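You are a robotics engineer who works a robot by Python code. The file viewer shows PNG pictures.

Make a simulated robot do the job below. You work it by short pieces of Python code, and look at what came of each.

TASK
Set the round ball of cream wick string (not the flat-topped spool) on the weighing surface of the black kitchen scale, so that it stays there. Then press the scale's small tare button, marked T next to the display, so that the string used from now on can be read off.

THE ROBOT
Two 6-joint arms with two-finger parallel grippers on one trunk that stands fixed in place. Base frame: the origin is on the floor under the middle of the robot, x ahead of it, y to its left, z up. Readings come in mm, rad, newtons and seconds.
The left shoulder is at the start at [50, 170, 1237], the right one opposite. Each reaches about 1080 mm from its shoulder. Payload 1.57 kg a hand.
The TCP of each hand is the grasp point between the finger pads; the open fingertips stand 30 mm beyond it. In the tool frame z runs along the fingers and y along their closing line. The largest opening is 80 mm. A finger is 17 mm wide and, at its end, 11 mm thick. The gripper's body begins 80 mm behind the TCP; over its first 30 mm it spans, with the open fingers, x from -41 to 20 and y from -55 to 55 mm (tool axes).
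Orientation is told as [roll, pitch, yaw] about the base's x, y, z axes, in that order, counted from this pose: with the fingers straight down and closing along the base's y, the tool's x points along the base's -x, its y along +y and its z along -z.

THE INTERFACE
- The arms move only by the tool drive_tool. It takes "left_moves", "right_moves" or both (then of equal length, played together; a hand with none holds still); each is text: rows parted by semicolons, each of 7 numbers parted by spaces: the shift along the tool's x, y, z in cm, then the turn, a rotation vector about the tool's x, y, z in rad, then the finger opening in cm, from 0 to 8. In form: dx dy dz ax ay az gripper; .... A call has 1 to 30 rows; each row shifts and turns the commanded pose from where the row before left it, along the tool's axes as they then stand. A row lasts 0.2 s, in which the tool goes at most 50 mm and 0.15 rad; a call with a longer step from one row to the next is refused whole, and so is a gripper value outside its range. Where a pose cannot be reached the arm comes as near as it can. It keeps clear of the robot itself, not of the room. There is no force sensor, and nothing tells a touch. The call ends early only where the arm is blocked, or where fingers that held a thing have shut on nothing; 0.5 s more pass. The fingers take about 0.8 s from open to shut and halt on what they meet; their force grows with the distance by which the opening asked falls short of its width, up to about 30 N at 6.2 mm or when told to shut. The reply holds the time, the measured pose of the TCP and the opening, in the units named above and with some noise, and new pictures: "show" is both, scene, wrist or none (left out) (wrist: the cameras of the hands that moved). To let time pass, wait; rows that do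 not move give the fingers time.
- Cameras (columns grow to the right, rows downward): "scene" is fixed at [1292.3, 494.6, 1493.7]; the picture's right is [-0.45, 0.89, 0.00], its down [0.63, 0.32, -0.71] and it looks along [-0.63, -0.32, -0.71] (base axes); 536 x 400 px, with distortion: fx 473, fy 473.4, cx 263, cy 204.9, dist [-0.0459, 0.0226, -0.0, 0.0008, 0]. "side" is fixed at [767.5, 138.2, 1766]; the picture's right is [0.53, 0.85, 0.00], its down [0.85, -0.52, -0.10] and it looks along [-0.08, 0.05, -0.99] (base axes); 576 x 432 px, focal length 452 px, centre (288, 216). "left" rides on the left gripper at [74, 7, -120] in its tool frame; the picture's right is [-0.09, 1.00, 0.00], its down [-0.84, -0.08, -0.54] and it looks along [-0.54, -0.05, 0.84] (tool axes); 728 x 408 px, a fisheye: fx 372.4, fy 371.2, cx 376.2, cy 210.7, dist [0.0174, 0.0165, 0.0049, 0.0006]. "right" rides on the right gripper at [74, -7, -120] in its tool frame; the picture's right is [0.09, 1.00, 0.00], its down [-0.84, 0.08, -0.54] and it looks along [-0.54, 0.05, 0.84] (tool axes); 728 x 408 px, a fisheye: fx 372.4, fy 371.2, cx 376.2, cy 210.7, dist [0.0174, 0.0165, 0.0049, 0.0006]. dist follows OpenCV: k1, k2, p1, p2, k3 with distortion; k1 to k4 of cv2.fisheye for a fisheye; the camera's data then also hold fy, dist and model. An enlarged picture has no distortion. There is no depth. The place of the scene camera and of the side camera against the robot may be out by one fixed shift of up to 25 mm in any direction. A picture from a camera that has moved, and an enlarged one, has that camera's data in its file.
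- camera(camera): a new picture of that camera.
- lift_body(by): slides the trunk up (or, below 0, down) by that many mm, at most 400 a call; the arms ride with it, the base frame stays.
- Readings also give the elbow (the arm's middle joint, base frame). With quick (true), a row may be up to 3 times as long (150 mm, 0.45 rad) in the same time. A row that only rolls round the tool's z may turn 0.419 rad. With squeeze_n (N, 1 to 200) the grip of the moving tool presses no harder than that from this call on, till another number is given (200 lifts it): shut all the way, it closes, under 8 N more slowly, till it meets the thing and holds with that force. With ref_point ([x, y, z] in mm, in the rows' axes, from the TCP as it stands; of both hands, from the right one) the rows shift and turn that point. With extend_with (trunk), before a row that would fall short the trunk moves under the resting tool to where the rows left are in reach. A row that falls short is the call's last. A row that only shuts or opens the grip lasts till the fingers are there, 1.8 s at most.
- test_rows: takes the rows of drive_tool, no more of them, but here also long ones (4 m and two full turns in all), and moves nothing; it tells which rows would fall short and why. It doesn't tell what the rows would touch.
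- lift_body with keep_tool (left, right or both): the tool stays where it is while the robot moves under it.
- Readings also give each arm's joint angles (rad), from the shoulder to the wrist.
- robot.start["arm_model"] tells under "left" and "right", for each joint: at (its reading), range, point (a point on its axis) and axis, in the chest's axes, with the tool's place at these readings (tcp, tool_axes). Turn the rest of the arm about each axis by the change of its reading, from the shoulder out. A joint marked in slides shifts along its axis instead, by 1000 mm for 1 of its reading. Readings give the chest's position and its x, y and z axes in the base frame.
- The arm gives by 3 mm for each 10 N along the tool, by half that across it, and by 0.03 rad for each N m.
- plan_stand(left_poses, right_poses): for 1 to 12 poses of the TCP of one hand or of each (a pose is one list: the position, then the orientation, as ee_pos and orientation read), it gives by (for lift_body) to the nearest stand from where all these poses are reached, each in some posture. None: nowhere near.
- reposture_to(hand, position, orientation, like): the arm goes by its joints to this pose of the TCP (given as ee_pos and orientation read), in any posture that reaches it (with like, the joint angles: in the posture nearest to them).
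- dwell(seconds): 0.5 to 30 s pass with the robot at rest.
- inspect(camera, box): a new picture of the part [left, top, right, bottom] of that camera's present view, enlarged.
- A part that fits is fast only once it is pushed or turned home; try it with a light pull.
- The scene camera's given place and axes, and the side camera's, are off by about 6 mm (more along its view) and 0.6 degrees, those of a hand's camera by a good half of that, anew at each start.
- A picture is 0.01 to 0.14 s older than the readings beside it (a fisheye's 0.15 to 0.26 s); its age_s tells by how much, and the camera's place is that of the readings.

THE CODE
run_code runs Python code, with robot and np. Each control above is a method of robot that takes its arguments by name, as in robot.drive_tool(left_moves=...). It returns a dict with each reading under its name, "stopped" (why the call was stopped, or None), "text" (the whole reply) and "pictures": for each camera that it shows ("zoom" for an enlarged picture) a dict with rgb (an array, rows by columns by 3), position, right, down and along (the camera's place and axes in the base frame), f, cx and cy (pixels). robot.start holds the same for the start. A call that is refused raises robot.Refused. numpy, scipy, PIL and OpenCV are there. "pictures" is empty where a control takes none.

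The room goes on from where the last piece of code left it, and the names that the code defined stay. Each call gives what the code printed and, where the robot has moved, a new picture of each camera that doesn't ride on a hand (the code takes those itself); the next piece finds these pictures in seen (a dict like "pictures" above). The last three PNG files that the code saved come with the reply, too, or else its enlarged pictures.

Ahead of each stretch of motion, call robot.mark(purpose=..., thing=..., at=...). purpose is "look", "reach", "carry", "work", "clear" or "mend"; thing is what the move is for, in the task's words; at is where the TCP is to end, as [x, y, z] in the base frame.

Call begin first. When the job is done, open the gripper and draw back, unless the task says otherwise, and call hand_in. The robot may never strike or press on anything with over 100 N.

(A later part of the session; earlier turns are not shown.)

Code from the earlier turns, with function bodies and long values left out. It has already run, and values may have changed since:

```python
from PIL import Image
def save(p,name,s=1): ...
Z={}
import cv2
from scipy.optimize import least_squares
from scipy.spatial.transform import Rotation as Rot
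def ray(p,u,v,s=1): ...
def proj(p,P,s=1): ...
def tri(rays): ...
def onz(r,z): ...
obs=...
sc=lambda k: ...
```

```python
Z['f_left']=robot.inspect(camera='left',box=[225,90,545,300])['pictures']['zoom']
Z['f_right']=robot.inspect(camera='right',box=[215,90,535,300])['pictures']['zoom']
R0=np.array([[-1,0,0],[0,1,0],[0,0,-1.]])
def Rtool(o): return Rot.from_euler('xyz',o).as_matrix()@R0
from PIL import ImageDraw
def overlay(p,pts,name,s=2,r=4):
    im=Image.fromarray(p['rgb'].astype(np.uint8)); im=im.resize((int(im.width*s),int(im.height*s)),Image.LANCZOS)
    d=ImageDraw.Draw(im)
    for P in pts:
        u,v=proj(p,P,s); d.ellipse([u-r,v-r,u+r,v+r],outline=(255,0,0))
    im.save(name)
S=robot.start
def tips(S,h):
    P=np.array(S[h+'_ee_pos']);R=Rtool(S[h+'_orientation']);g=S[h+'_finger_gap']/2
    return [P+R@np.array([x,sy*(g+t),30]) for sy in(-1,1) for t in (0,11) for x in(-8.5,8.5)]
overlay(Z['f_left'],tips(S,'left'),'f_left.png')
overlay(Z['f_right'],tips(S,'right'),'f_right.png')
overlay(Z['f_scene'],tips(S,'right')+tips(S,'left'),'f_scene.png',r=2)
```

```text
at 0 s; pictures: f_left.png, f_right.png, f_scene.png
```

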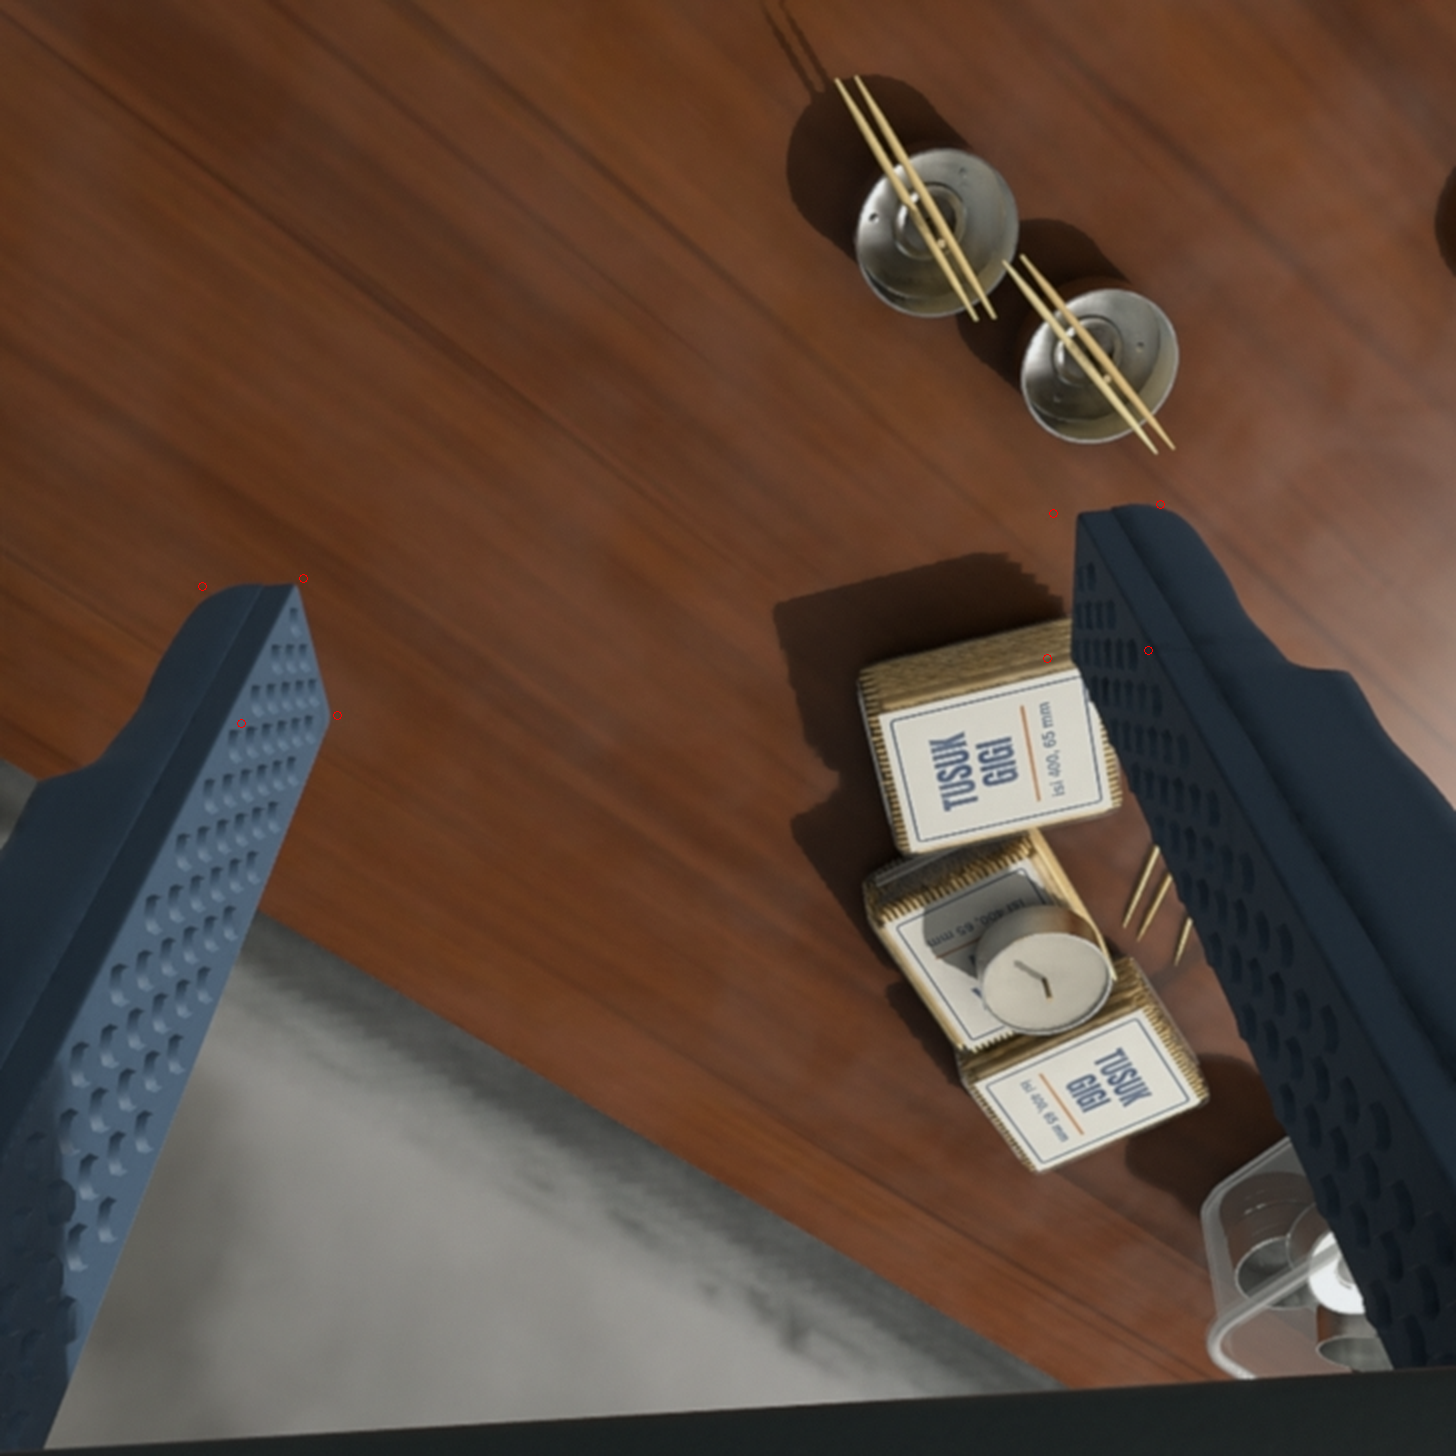

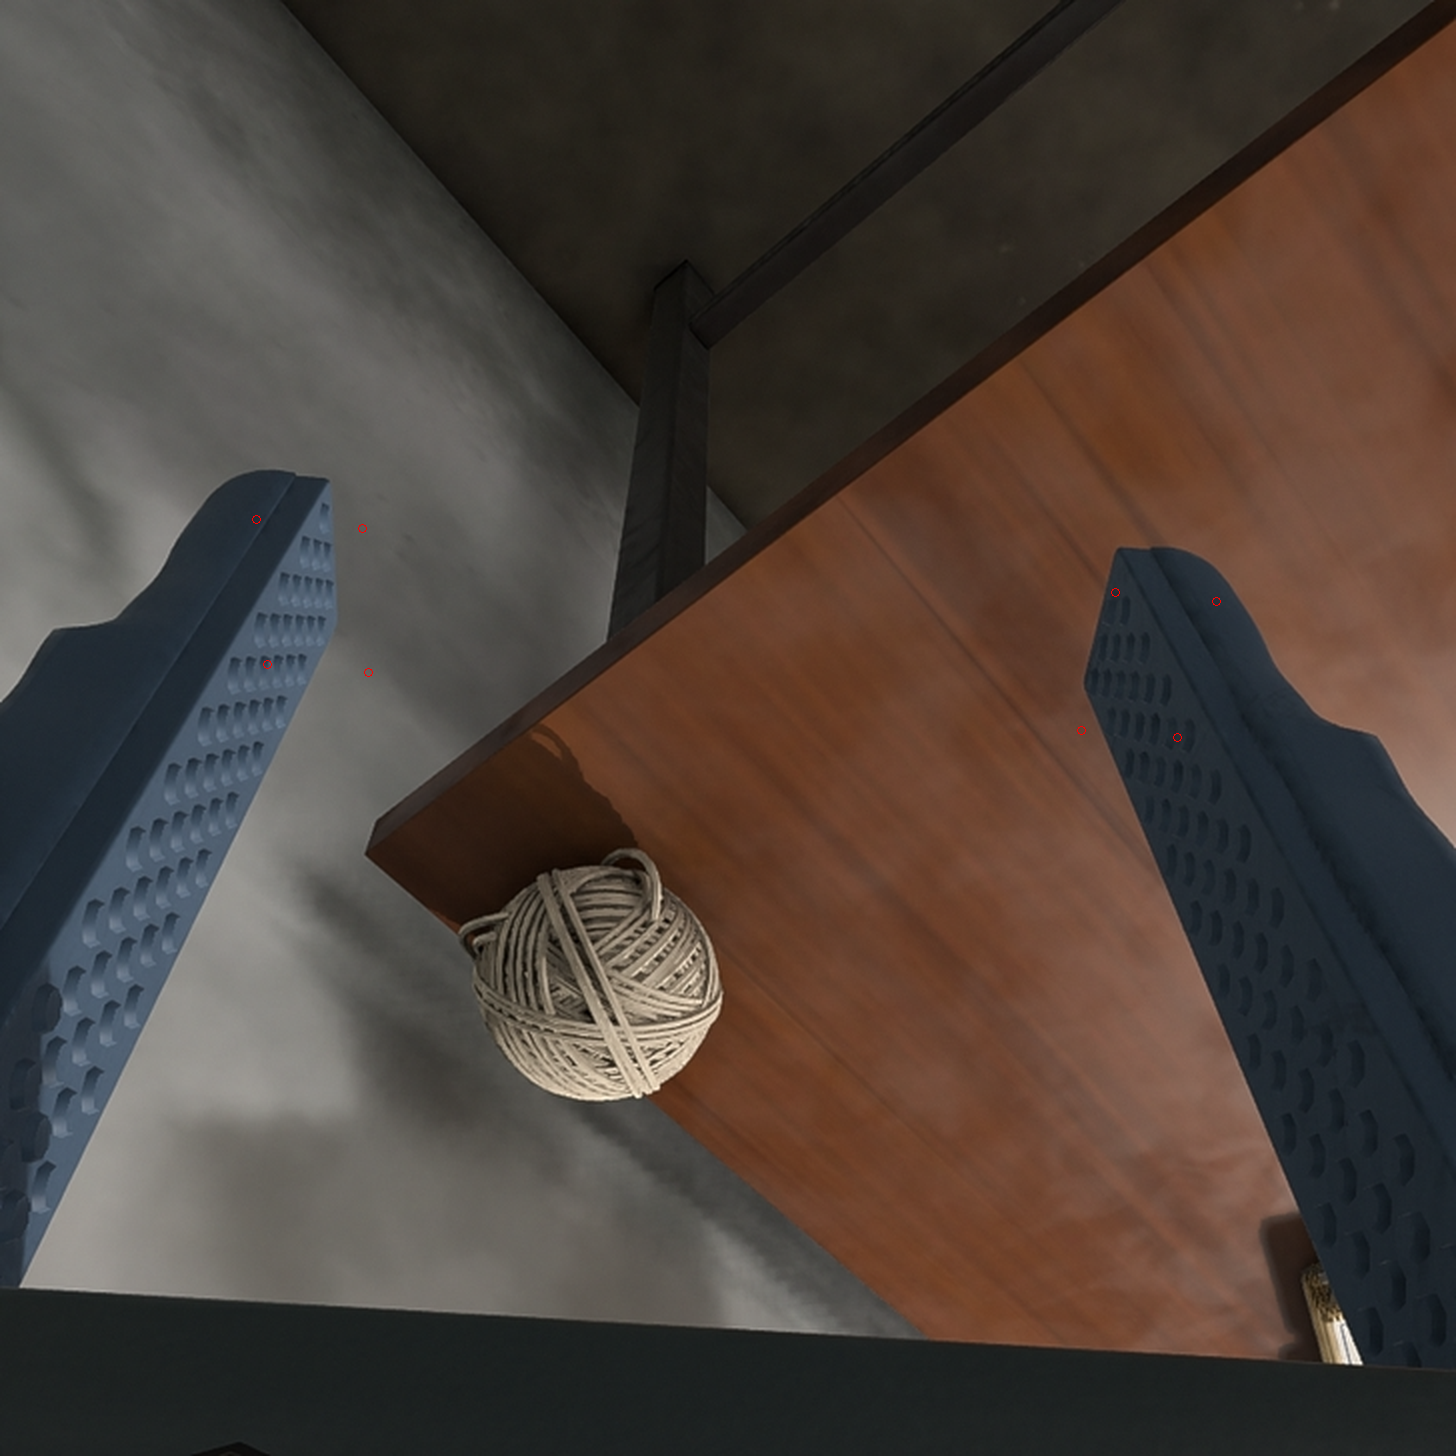

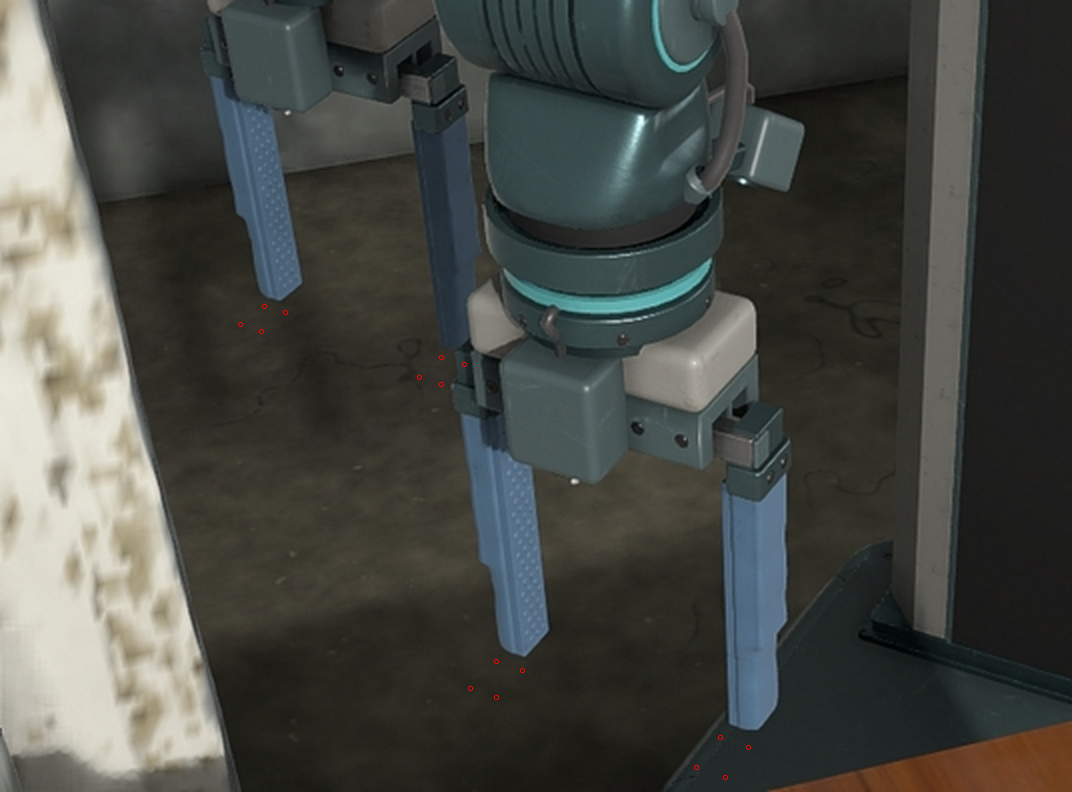

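```python
Z['t_scene']=robot.inspect(camera='scene',box=[150,235,370,400])['pictures']['zoom']
Z['t_side']=robot.inspect(camera='side',box=[330,240,510,375])['pictures']['zoom']
Z['t_right']=robot.inspect(camera='right',box=[520,180,620,280])['pictures']['zoom']
for k in ['t_scene','t_side','t_right']: save(Z[k],k+'.png',2)
```

```text
at 0 s; pictures: t_scene.png, t_side.png, t_right.png
```

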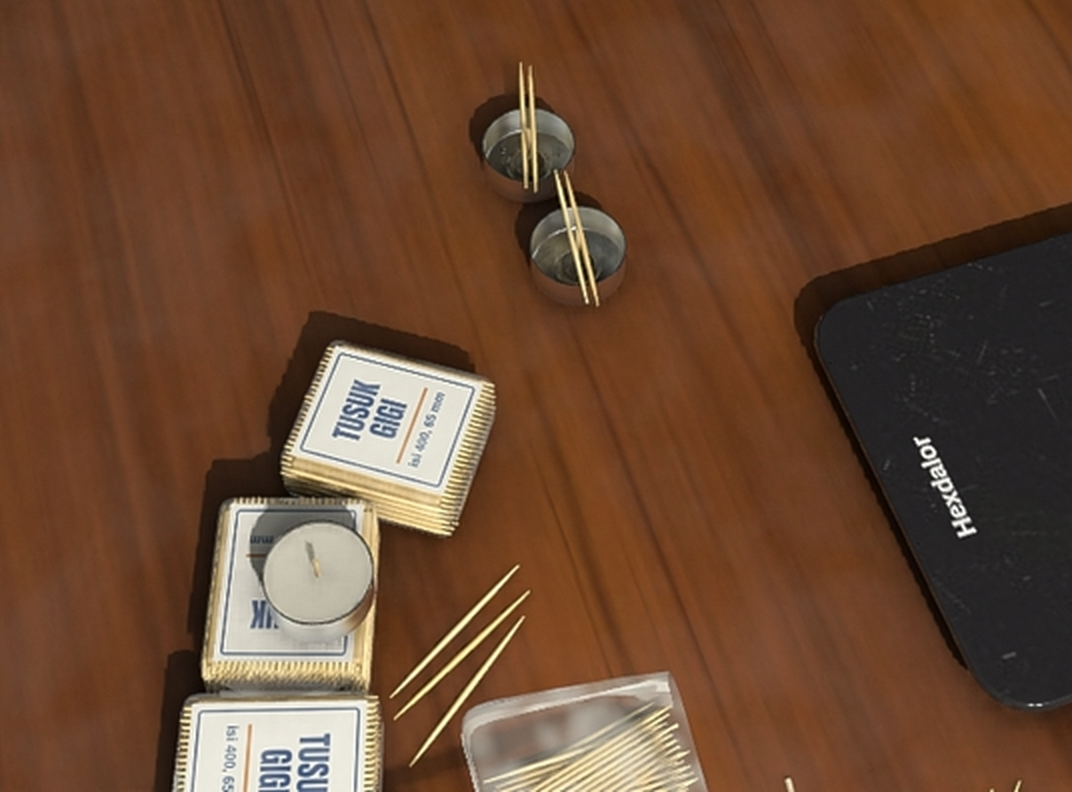

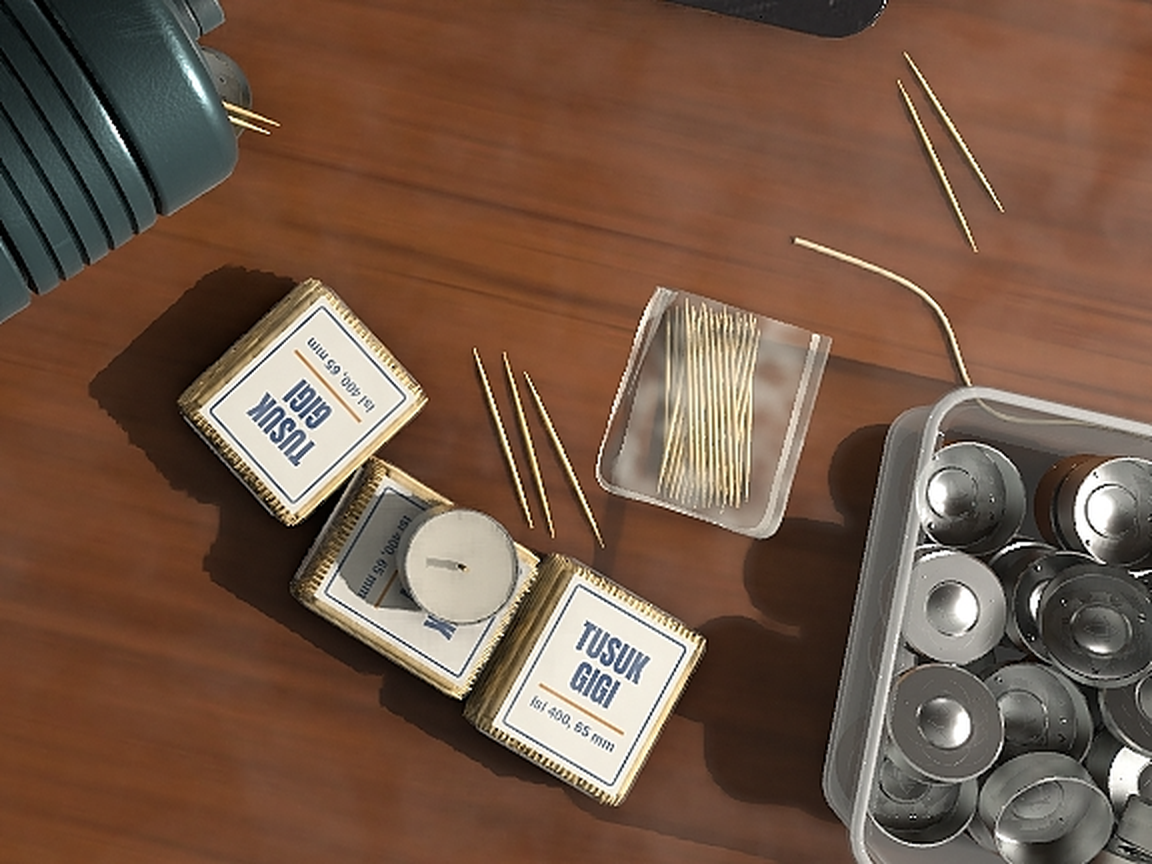

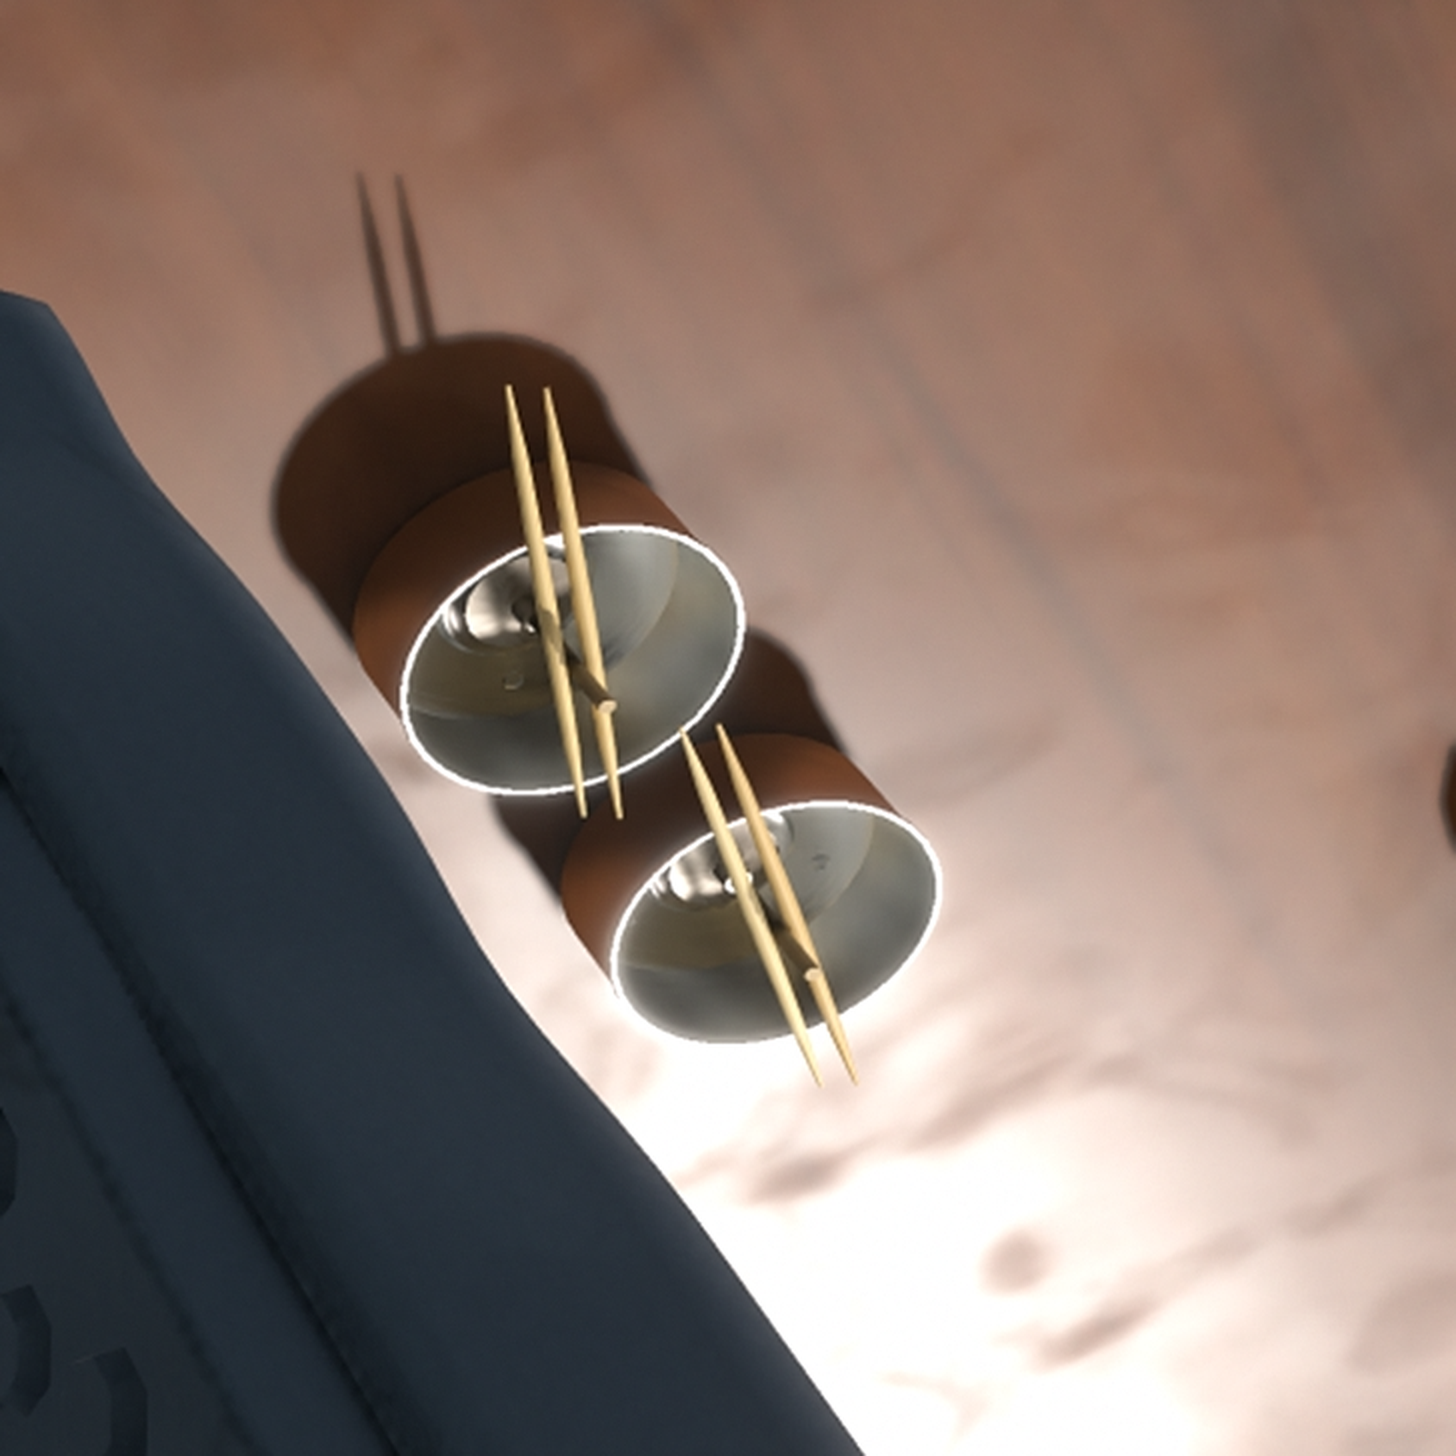

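```python
Z['c_scene']=robot.inspect(camera='scene',box=[300,130,400,205])['pictures']['zoom']
Z['c_side']=robot.inspect(camera='side',box=[220,65,320,140])['pictures']['zoom']
Z['w_side']=robot.inspect(camera='side',box=[0,200,240,380])['pictures']['zoom']
for k in ['c_scene','c_side','w_side']: save(Z[k],k+'.png',2)
```

```text
at 0 s; pictures: c_scene.png, c_side.png, w_side.png
```

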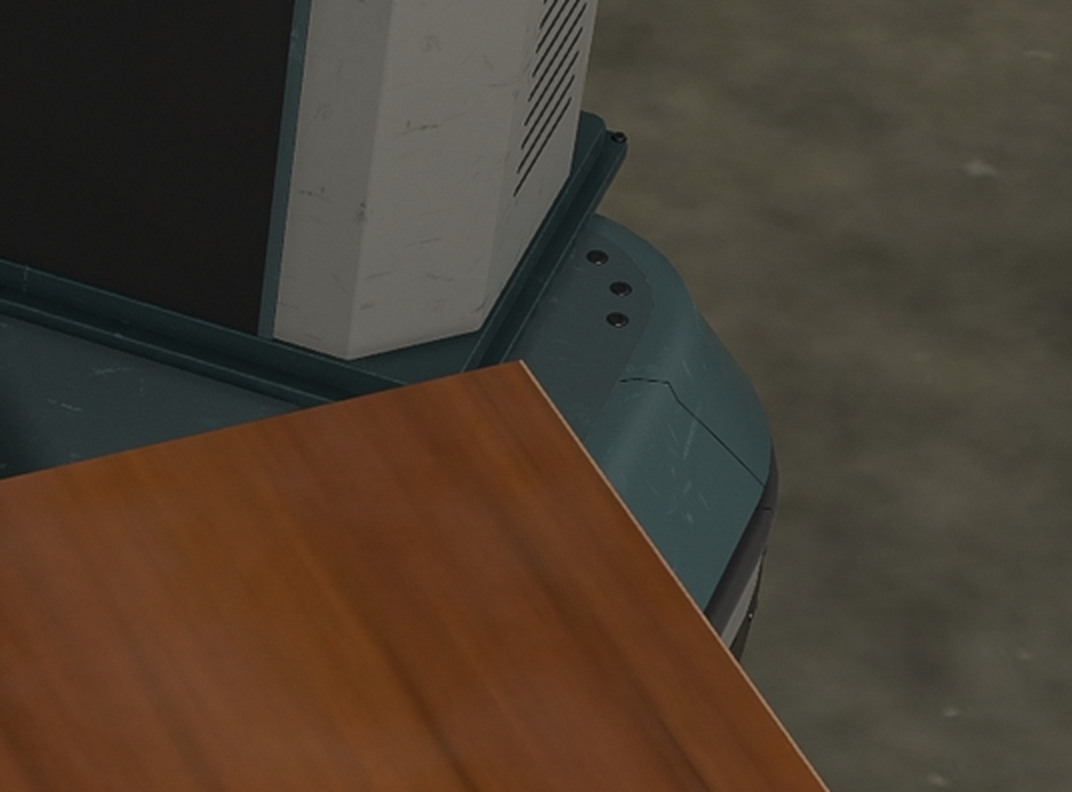

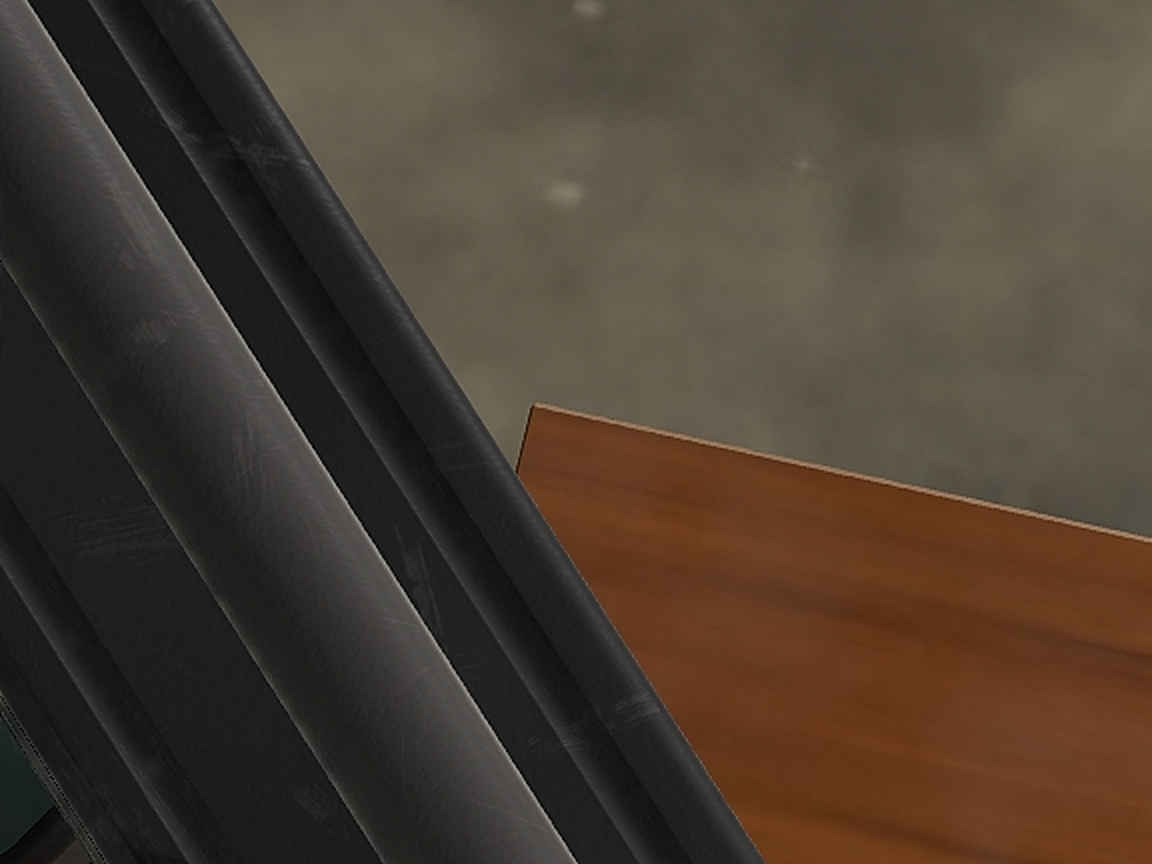

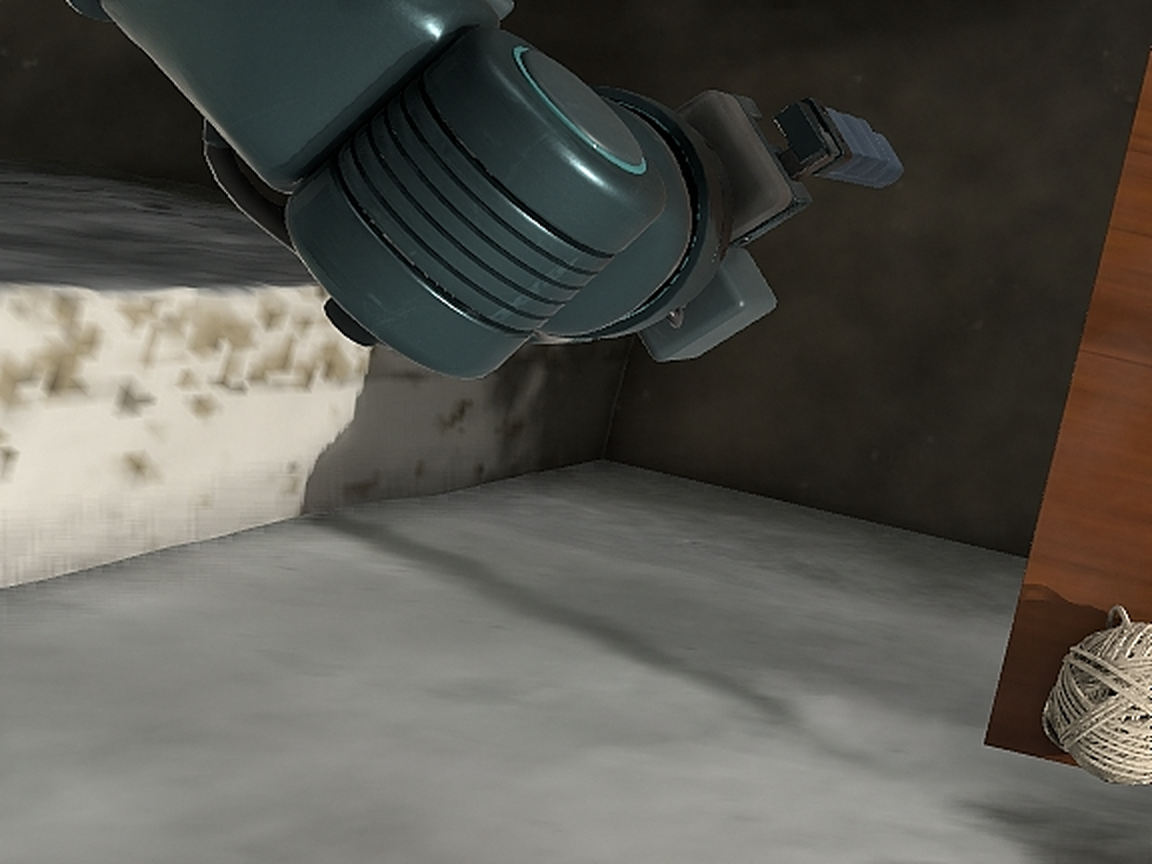

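```python
obs['T']['s_right']=(1333,427); obs['d1']['s_right']=(1406,476); obs['d2']['s_right']=(1260,544); obs['d3']['s_right']=(1292,724); obs['d4']['s_right']=(1429,665); obs['mark']['s_right']=(481,1166)
obs.update({
 'p1':{'t_scene':(520,63),'f_left':(837,79),'t_right':(508,386)},
 'p2':{'t_scene':(531,66),'f_left':(856,77),'t_right':(547,389)},
 'p3':{'t_scene':(587,304),'f_left':(1156,453),'t_right':(820,1085),'t_side':(270,133)},
 'p4':{'t_scene':(598,305),'f_left':(1174,448),'t_right':(856,1083),'t_side':(280,125)},
 'q1':{'t_scene':(391,697),'f_left':(1124,926),'t_side':(532,527)},
 'q2':{'t_scene':(395,719),'f_left':(1139,940),'t_side':(553,538)},
 'q3':{'t_scene':(411,766),'f_left':(1176,962),'t_side':(603,546)},
 'r1':{'s_left':(402,1301),'s_right':(420,1206),'t_side':(906,53)},
 'r2':{'s_left':(373,1320),'s_right':(380,1220),'t_side':(899,81)},
 'c2':{'c_scene':(521,361),'c_side':(534,404)},
 'o1':{'t_scene':(427,389),'t_side':(295,351),'f_left':(1023,706)},
 'o2':{'t_scene':(398,462),'t_side':(361,422),'f_left':(1039,801)},
})
obs.pop('cross',None)
camof=lambda k:k.split('_')[1]
ST={k:S for k in Z}  # robot state at each picture
# fingertip observations: (pic, hand, sx, sy, uv)  inner corners of pads
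tipobs=[('f_left','left',1,-1,(297,584)),('f_left','left',-1,-1,(331,718)),('f_left','left',1,1,(1078,513)),('f_left','left',-1,1,(1071,657)),
('f_right','right',1,-1,(329,479)),('f_right','right',-1,-1,(337,624)),('f_right','right',1,1,(1117,548)),('f_right','right',-1,1,(1084,686)),
('f_scene','left',1,-1,(549,630)),('f_scene','left',-1,-1,(525,657)),('f_scene','left',-1,1,(729,725)),
('f_scene','right',1,-1,(302,283)),('f_scene','right',-1,-1,(280,301))]
planes={'table':[('corner',0),('c2',0),('q1',1),('q2',1),('q3',1),('r1',1),('r2',1)],'scale':[(n,0) for n in ['d1','d2','d3','d4','mark']]}
cams=['scene','side','left','right']
def corr(p,c):
    A=np.array([p['right'],p['down'],p['along']]).T
    U,_,Vt=np.linalg.svd(A);A=U@Vt
    q=dict(p); q['position']=np.array(p['position'])+A@c[:3]
    B=A@Rot.from_rotvec(c[3:]).as_matrix()
    q['right'],q['down'],q['along']=B.T
    return q
def bundle(verbose=True):
    names=list(obs)
    P0=[tri([ray(Z[k],*uv,s=sc(k)) for k,uv in obs[n].items()])[0] for n in names]
    x0=np.r_[np.zeros(24),np.zeros(3),750,770,np.ravel(P0)]
    def res(x,show=False):
        C={c:x[6*i:6*i+6] for i,c in enumerate(cams)}
        g=x[24:27]; zt,zs=x[27:29]; P=dict(zip(names,x[29:].reshape(-1,3)))
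        ks=set(k for o in obs.values() for k in o)|set(t[0] for t in tipobs)
        Q={k:corr(Z[k],C[camof(k)]) for k in ks}
        r=[]
        for n in names:
            for k,uv in obs[n].items():
                e=proj(Q[k],P[n],sc(k))-uv
                sg=np.hypot(1.2,Z[k]['f']*sc(k)*(0.0003 if ST[k] is S else 0.0015))*(4 if n=='ballc' else 1)
                r+=list(e/sg)
                if show and np.abs(e/sg).max()>1.5: print(n,k,e)
        for k,h,sx,sy,uv in tipobs:
            s_=ST[k]
            W=np.array(s_[h+'_ee_pos'])+Rtool(s_[h+'_orientation'])@np.array([sx*(8.5+g[0]),sy*(s_[h+'_finger_gap']/2+g[1]),30+g[2]])
            e=proj(Q[k],W,sc(k))-uv; r+=list(e/2.5)
            if show: print('tip',k,h,e)
        for c in cams:
            sp,sr=(15,0.008) if c in('scene','side') else (2.5,0.005)
            r+=list(C[c][:3]/sp)+list(C[c][3:]/sr)
        r+=list(g/np.array([0.7,1.5,1.0]))
        r+=[(P[n][2]-h-zt)/0.5 for n,h in planes['table']]+[(P[n][2]-h-zs)/0.4 for n,h in planes['scale']]
        return np.array(r)
    sol=least_squares(res,x0,x_scale='jac')
    x=sol.x; cov=np.linalg.inv(sol.jac.T@sol.jac); sd=np.sqrt(np.diag(cov))
    C={c:x[6*i:6*i+6] for i,c in enumerate(cams)}; P=dict(zip(names,x[29:].reshape(-1,3)))
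    if verbose:
        res(x,True); print('cost',sol.cost)
        for c in cams: print(c,C[c])
        print('g',x[24:27],'table,scale',x[27:29],sd[27:29])
        for i,n in enumerate(names): print(n,P[n],sd[29+3*i:32+3*i])
    return C,P,x[27],x[28]
C,P,zt,zs=bundle()
Q={k:corr(Z[k],C[camof(k)]) for k in Z}
print('wall foot',[onz(ray(Q['w_side'],*uv,s=2),0) for uv in[(604,460),(1028,557),(630,345)]],[onz(ray(Q['f_right'],*uv,s=2),0) for uv in[(281,0),(638,405),(745,527)]])
print('table back edge',[onz(ray(Q['f_left'],*uv,s=2),zt) for uv in[(258,910),(1068,1388)]])
for k,rpx in [('b_scene',130),('b_side',139),('b_right',233)]:
    p=Q[k]; d=(P['ballc']-p['position'])@p['along']; print(k,2*rpx/1.5/p['f']*d)
```

```text
tip f_left left [ 0.425 -1.347]
tip f_left left [ 0.632 -0.549]
tip f_left left [-1.016  1.394]
tip f_left left [-0.597 -0.499]
tip f_right right [-0.343  0.343]
tip f_right right [-0.824  1.074]
tip f_right right [ 1.268 -0.204]
tip f_right right [0.282 0.221]
tip f_scene left [-0.933  1.616]
tip f_scene left [-1.098  1.162]
tip f_scene left [0.218 0.809]
tip f_scene right [ 1.374 -0.903]
tip f_scene right [ 0.865 -0.792]
cost 20.721440960000578
scene [-10.351  11.692  -2.186  -0.003  -0.      0.008]
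side [-5.378  6.859  5.628 -0.005 -0.004  0.005]
left [ 0.098 -0.542  2.493 -0.002 -0.006  0.001]
right [0.758 4.917 3.935 0.001 0.005 0.001]
g [-0.279  0.832 -0.541] table,scale [741.416 759.766] [1.183 1.168]
corner [ 848.338 -139.305  741.546] [0.591 0.577 1.163]
ballc [866.126 -64.348 774.106] [0.911 0.826 1.653]
T [720.283 514.291 761.64 ] [0.713 0.977 1.174]
d1 [729.767 540.251 759.822] [0.744 1.029 1.173]
d2 [746.686 523.203 759.939] [0.733 0.985 1.169]
d3 [788.78  565.534 759.748] [0.798 1.069 1.183]
d4 [771.743 582.44  759.687] [0.805 1.114 1.187]
mark [933.025 470.88  759.634] [0.854 0.851 1.176]
p1 [775.008 204.888 757.714] [0.504 0.44  1.081]
p2 [774.918 209.224 757.846] [0.506 0.445 1.081]
p3 [869.317 281.766 757.573] [0.628 0.553 1.123]
p4 [868.435 285.97  757.779] [0.629 0.559 1.123]
q1 [1032.085  286.618  742.519] [0.89  0.637 1.221]
q2 [1038.433  291.424  742.547] [0.903 0.646 1.223]
q3 [1049.641  304.187  742.151] [0.928 0.665 1.226]
r1 [965.378 487.545 742.429] [0.976 1.057 1.252]
r2 [971.767 480.415 742.29 ] [0.981 1.04  1.253]
c2 [429.876 278.974 741.427] [1.13  0.857 1.264]
o1 [934.263 247.864 767.028] [0.702 0.522 1.23 ]
o2 [965.415 253.196 767.664] [0.749 0.543 1.23 ]
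wall foot [array([ 553.287, -479.565,    0.   ]), array([ 799.175, -230.85 ,    0.   ]), array([ 485.203, -415.835,   -0.   ])] [array([ 697.483, -334.74 ,    0.   ]), array([946.167, -85.33 ,   0.   ]), array([1035.984,    4.288,    0.   ])]
table back edge [array([1001.149,   12.56 ,  741.416]), array([1266.732,  278.099,  741.416])]
b_scene 71.55125736861717
b_side 73.12445783037845
b_right 71.52762251830777
at 0 s; pictures: none, as the robot has not moved
```

```python
def ballmask(k,cen,rad=36):
    p=Q[k]; im=p['rgb'].astype(np.uint8)
    def sph(r):
        o=p['position'];d=cen-o;L=np.linalg.norm(d);d=d/L
        a=np.cross(d,[0.3,0.2,1]);a/=np.linalg.norm(a);b=np.cross(d,a)
        pts=np.array([proj(p,cen+r*(np.cos(t)*a+np.sin(t)*b)) for t in np.linspace(0,2*np.pi,60)])
        m=np.zeros(im.shape[:2],np.uint8);cv2.fillPoly(m,[np.round(pts).astype(np.int32)],1);return m>0
    m=np.full(im.shape[:2],cv2.GC_BGD,np.uint8)
    m[sph(rad+7)]=cv2.GC_PR_BGD; m[sph(rad)]=cv2.GC_PR_FGD; m[sph(rad-5)]=cv2.GC_FGD
    cv2.grabCut(im,m,None,np.zeros((1,65)),np.zeros((1,65)),5,cv2.GC_INIT_WITH_MASK)
    f=((m==1)|(m==3)).astype(np.uint8)
    c=max(cv2.findContours(f,cv2.RETR_EXTERNAL,cv2.CHAIN_APPROX_NONE)[0],key=len)[:,0]
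    return c
cont={k:ballmask(k,P['ballc']) for k in ['b_scene','b_side','b_left','b_right']}
def fit_ell(cont):
    rs={k:np.array([ray(Q[k],*uv)[1] for uv in c[::max(1,len(c)//120)]]) for k,c in cont.items()}
    def res(x):
        M=np.array([[x[3],x[6],x[7]],[x[6],x[4],x[8]],[x[7],x[8],x[5]]]);Mi=np.linalg.inv(M)
        r=[]
        for k,D in rs.items():
            o=Mi@(Q[k]['position']-x[:3]);d=D@Mi.T;d/=np.linalg.norm(d,axis=1)[:,None]
            r+=list((np.linalg.norm(np.cross(o,d),axis=1)-1)*35)
        return np.array(r)
    s=least_squares(res,np.r_[P['ballc'],35,35,35,0,0,0],loss='soft_l1',f_scale=0.6)
    x=s.x;M=np.array([[x[3],x[6],x[7]],[x[6],x[4],x[8]],[x[7],x[8],x[5]]])
    return x[:3],M,res(x)
bc,M,r=fit_ell(cont);print(bc,M,np.linalg.eigh(M),r.std())
for a in range(0,180,15):
    u=np.array([np.cos(np.radians(a)),np.sin(np.radians(a)),0]);print(a,round(2*np.linalg.norm(M@u),1),end='; ')
tiles=[]
for k,c in cont.items():
    im=Q[k]['rgb'].astype(np.uint8).copy(); im[c[:,1],c[:,0]]=(255,0,0)
    x0,y0=np.maximum(c.min(0)-40,0);x1,y1=c.max(0)+40
    tiles.append(cv2.resize(im[y0:y1,x0:x1],(500,500)))
Image.fromarray(np.vstack([np.hstack(tiles[:2]),np.hstack(tiles[2:])])).save('cont.png')
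print()
print(robot.test_rows(left_moves='0 0 2 0 0 0 8;0 0 2 0 0 0 8;0 0 2 0 0 0 8;0 0 2 0 0 0 8;0 0 4 0 0 0 8;0 0 4 0 0 0 8;0 0 4 0 0 0 8')['text'])
print(robot.plan_stand(left_poses=[[866,-64,786,0,-0.26,-0.785],[830,480,805,0,-0.26,-0.2]])['text'])
```

```text
[866.634 -64.311 772.856] [[36.333  1.01   0.463]
 [ 1.01  36.778  0.389]
 [ 0.463  0.389 33.326]] EighResult(eigenvalues=array([33.239, 35.527, 37.671]), eigenvectors=array([[-0.124, -0.77 , -0.626],
       [-0.073,  0.637, -0.768],
       [ 0.99 , -0.049, -0.136]])) 1.7766433942752922
0 72.7; 15 73.8; 30 74.7; 45 75.1; 60 75.1; 75 74.5; 90 73.6; 105 72.5; 120 71.6; 135 71.1; 150 71.1; 165 71.7; 
left hand would fall short: row 1, 2, 3, 4, 5, 6, 7 (row 1: the arm can't take that pose from this posture; short by 20.0 mm and 0.0 rad; the last pose is in reach with the trunk moved by -200.0 mm; with extend_with the robot looks for a place from which the rows are in reach)
by: None
at 0 s; pictures: scene, side, cont.png
```

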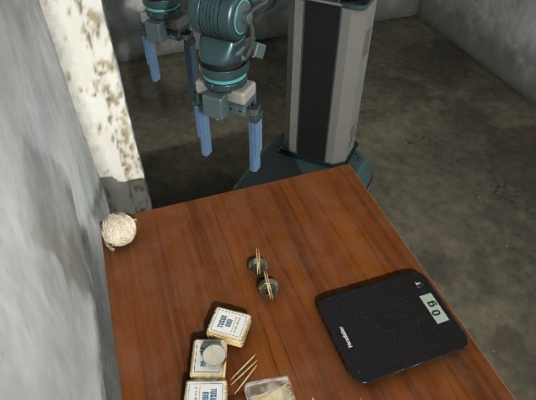

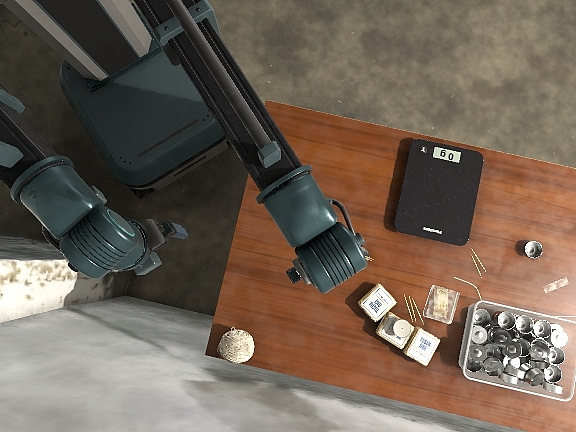

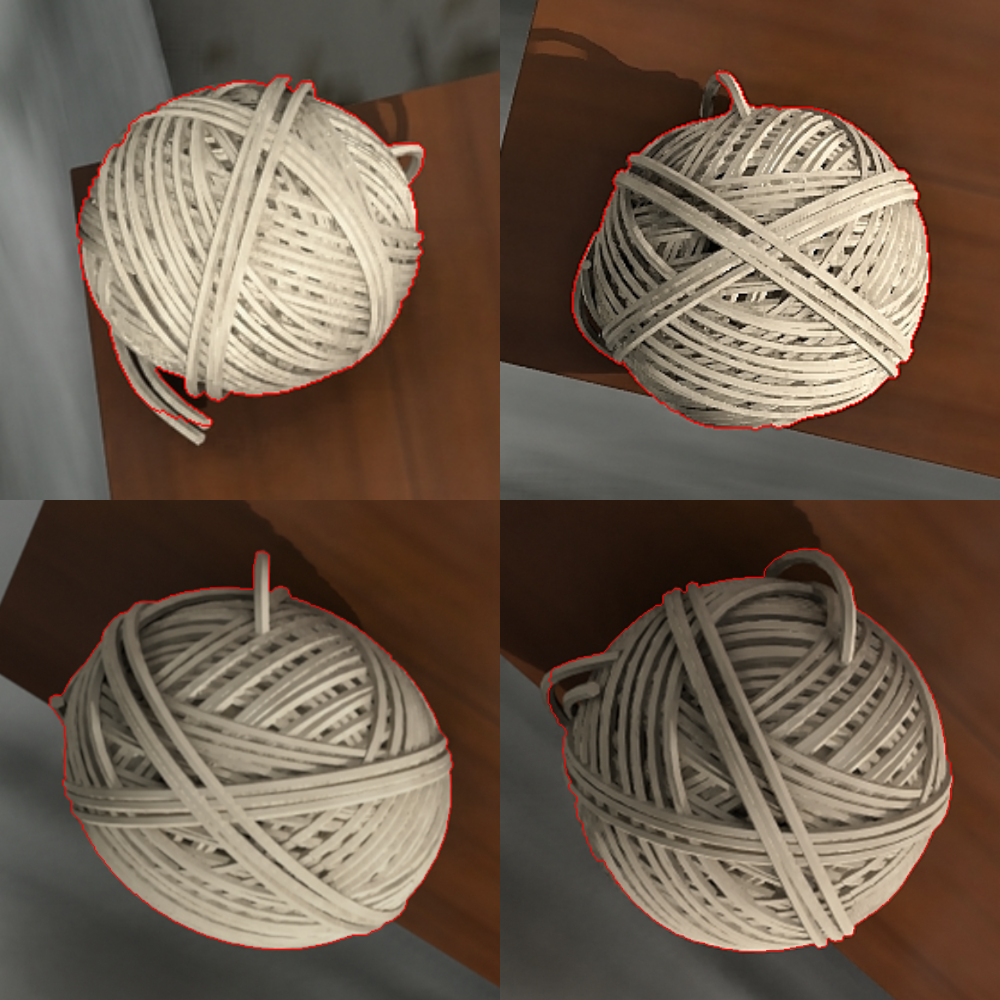

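```python
def rel(o):
    p,e=tri([ray(Q[k],*uv,s=sc(k)) for k,uv in o.items()]);d=p-bc
    return p,'r',round(np.hypot(*d[:2]),1),'ang',round(np.degrees(np.arctan2(d[1],d[0]))),'dz',round(d[2],1),e
print('loop root',rel({'b_side':(408,207),'b_left':(591,440),'b_right':(700,462)}))
print('loop apex',rel({'b_side':(390,177),'b_left':(591,362),'b_right':(672,337),'b_scene':(484,221)}))
print('strand out',rel({'b_side':(270,368),'b_right':(327,490)}))
print('strand root',rel({'b_side':(290,305),'b_right':(412,457)}))
print('strand inner',rel({'b_side':(281,340),'b_right':(385,495)}))
for z in (743,748,755): 
    d=onz(ray(Q['b_scene'],316,450,s=1.5),z)-bc;print('tail',z,np.hypot(*d[:2]),np.degrees(np.arctan2(d[1],d[0])))
    d=onz(ray(Q['b_scene'],255,390,s=1.5),z)-bc;print('tail mid',z,np.hypot(*d[:2]),np.degrees(np.arctan2(d[1],d[0])))
# wrist outline
Z['h_side']=robot.inspect(camera='side',box=[230,150,420,300])['pictures']['zoom'];ST['h_side']=S
Q['h_side']=corr(Z['h_side'],C['side'])
pts=[[793.5+r*np.cos(t),170+r*np.sin(t),1236] for r in (0,40,50,60) for t in np.linspace(0,2*np.pi,24,endpoint=False)]
overlay(Q['h_side'],pts,'h_side.png',r=2)
Z['w_right']=robot.inspect(camera='right',box=[0,0,300,250])['pictures']['zoom'];ST['w_right']=S
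Q['w_right']=corr(Z['w_right'],C['right'])
pts=[[x,y,z] for x,y in[(553,-479.5),(468,-395)] for z in range(0,1500,100)]
overlay(corr(S['pictures']['side'],C['side']),pts,'side.png',r=3)
overlay(corr(S['pictures']['scene'],C['scene']),pts,'scene.png',r=3)
```

```text
loop root (array([836.289, -48.588, 780.069]), 'r', np.float64(34.2), 'ang', 153, 'dz', np.float64(7.2), array([0.391, 0.4  , 0.023]))
loop apex (array([826.73 , -52.741, 765.406]), 'r', np.float64(41.5), 'ang', 164, 'dz', np.float64(-7.4), array([1.611, 1.675, 2.243, 1.595]))
strand out (array([ 852.83 , -103.569,  771.679]), 'r', np.float64(41.6), 'ang', -109, 'dz', np.float64(-1.2), array([0.694, 0.694]))
strand root (array([841.47 , -89.96 , 776.641]), 'r', np.float64(35.9), 'ang', -134, 'dz', np.float64(3.8), array([1.091, 1.091]))
strand inner (array([847.492, -94.816, 779.007]), 'r', np.float64(36.0), 'ang', -122, 'dz', np.float64(6.2), array([0.16, 0.16]))
tail 743 33.861476463560514 8.640738165008022
tail mid 743 34.036138964510016 -45.31384649119071
tail 748 37.2519745259105 13.62788542722034
tail mid 748 33.56802753721908 -37.236010092721244
tail 755 42.378994176832094 19.208394380083956
tail mid 755 34.05028861944558 -25.895244014499013
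at 0 s; pictures: h_side.png, side.png, scene.png
```

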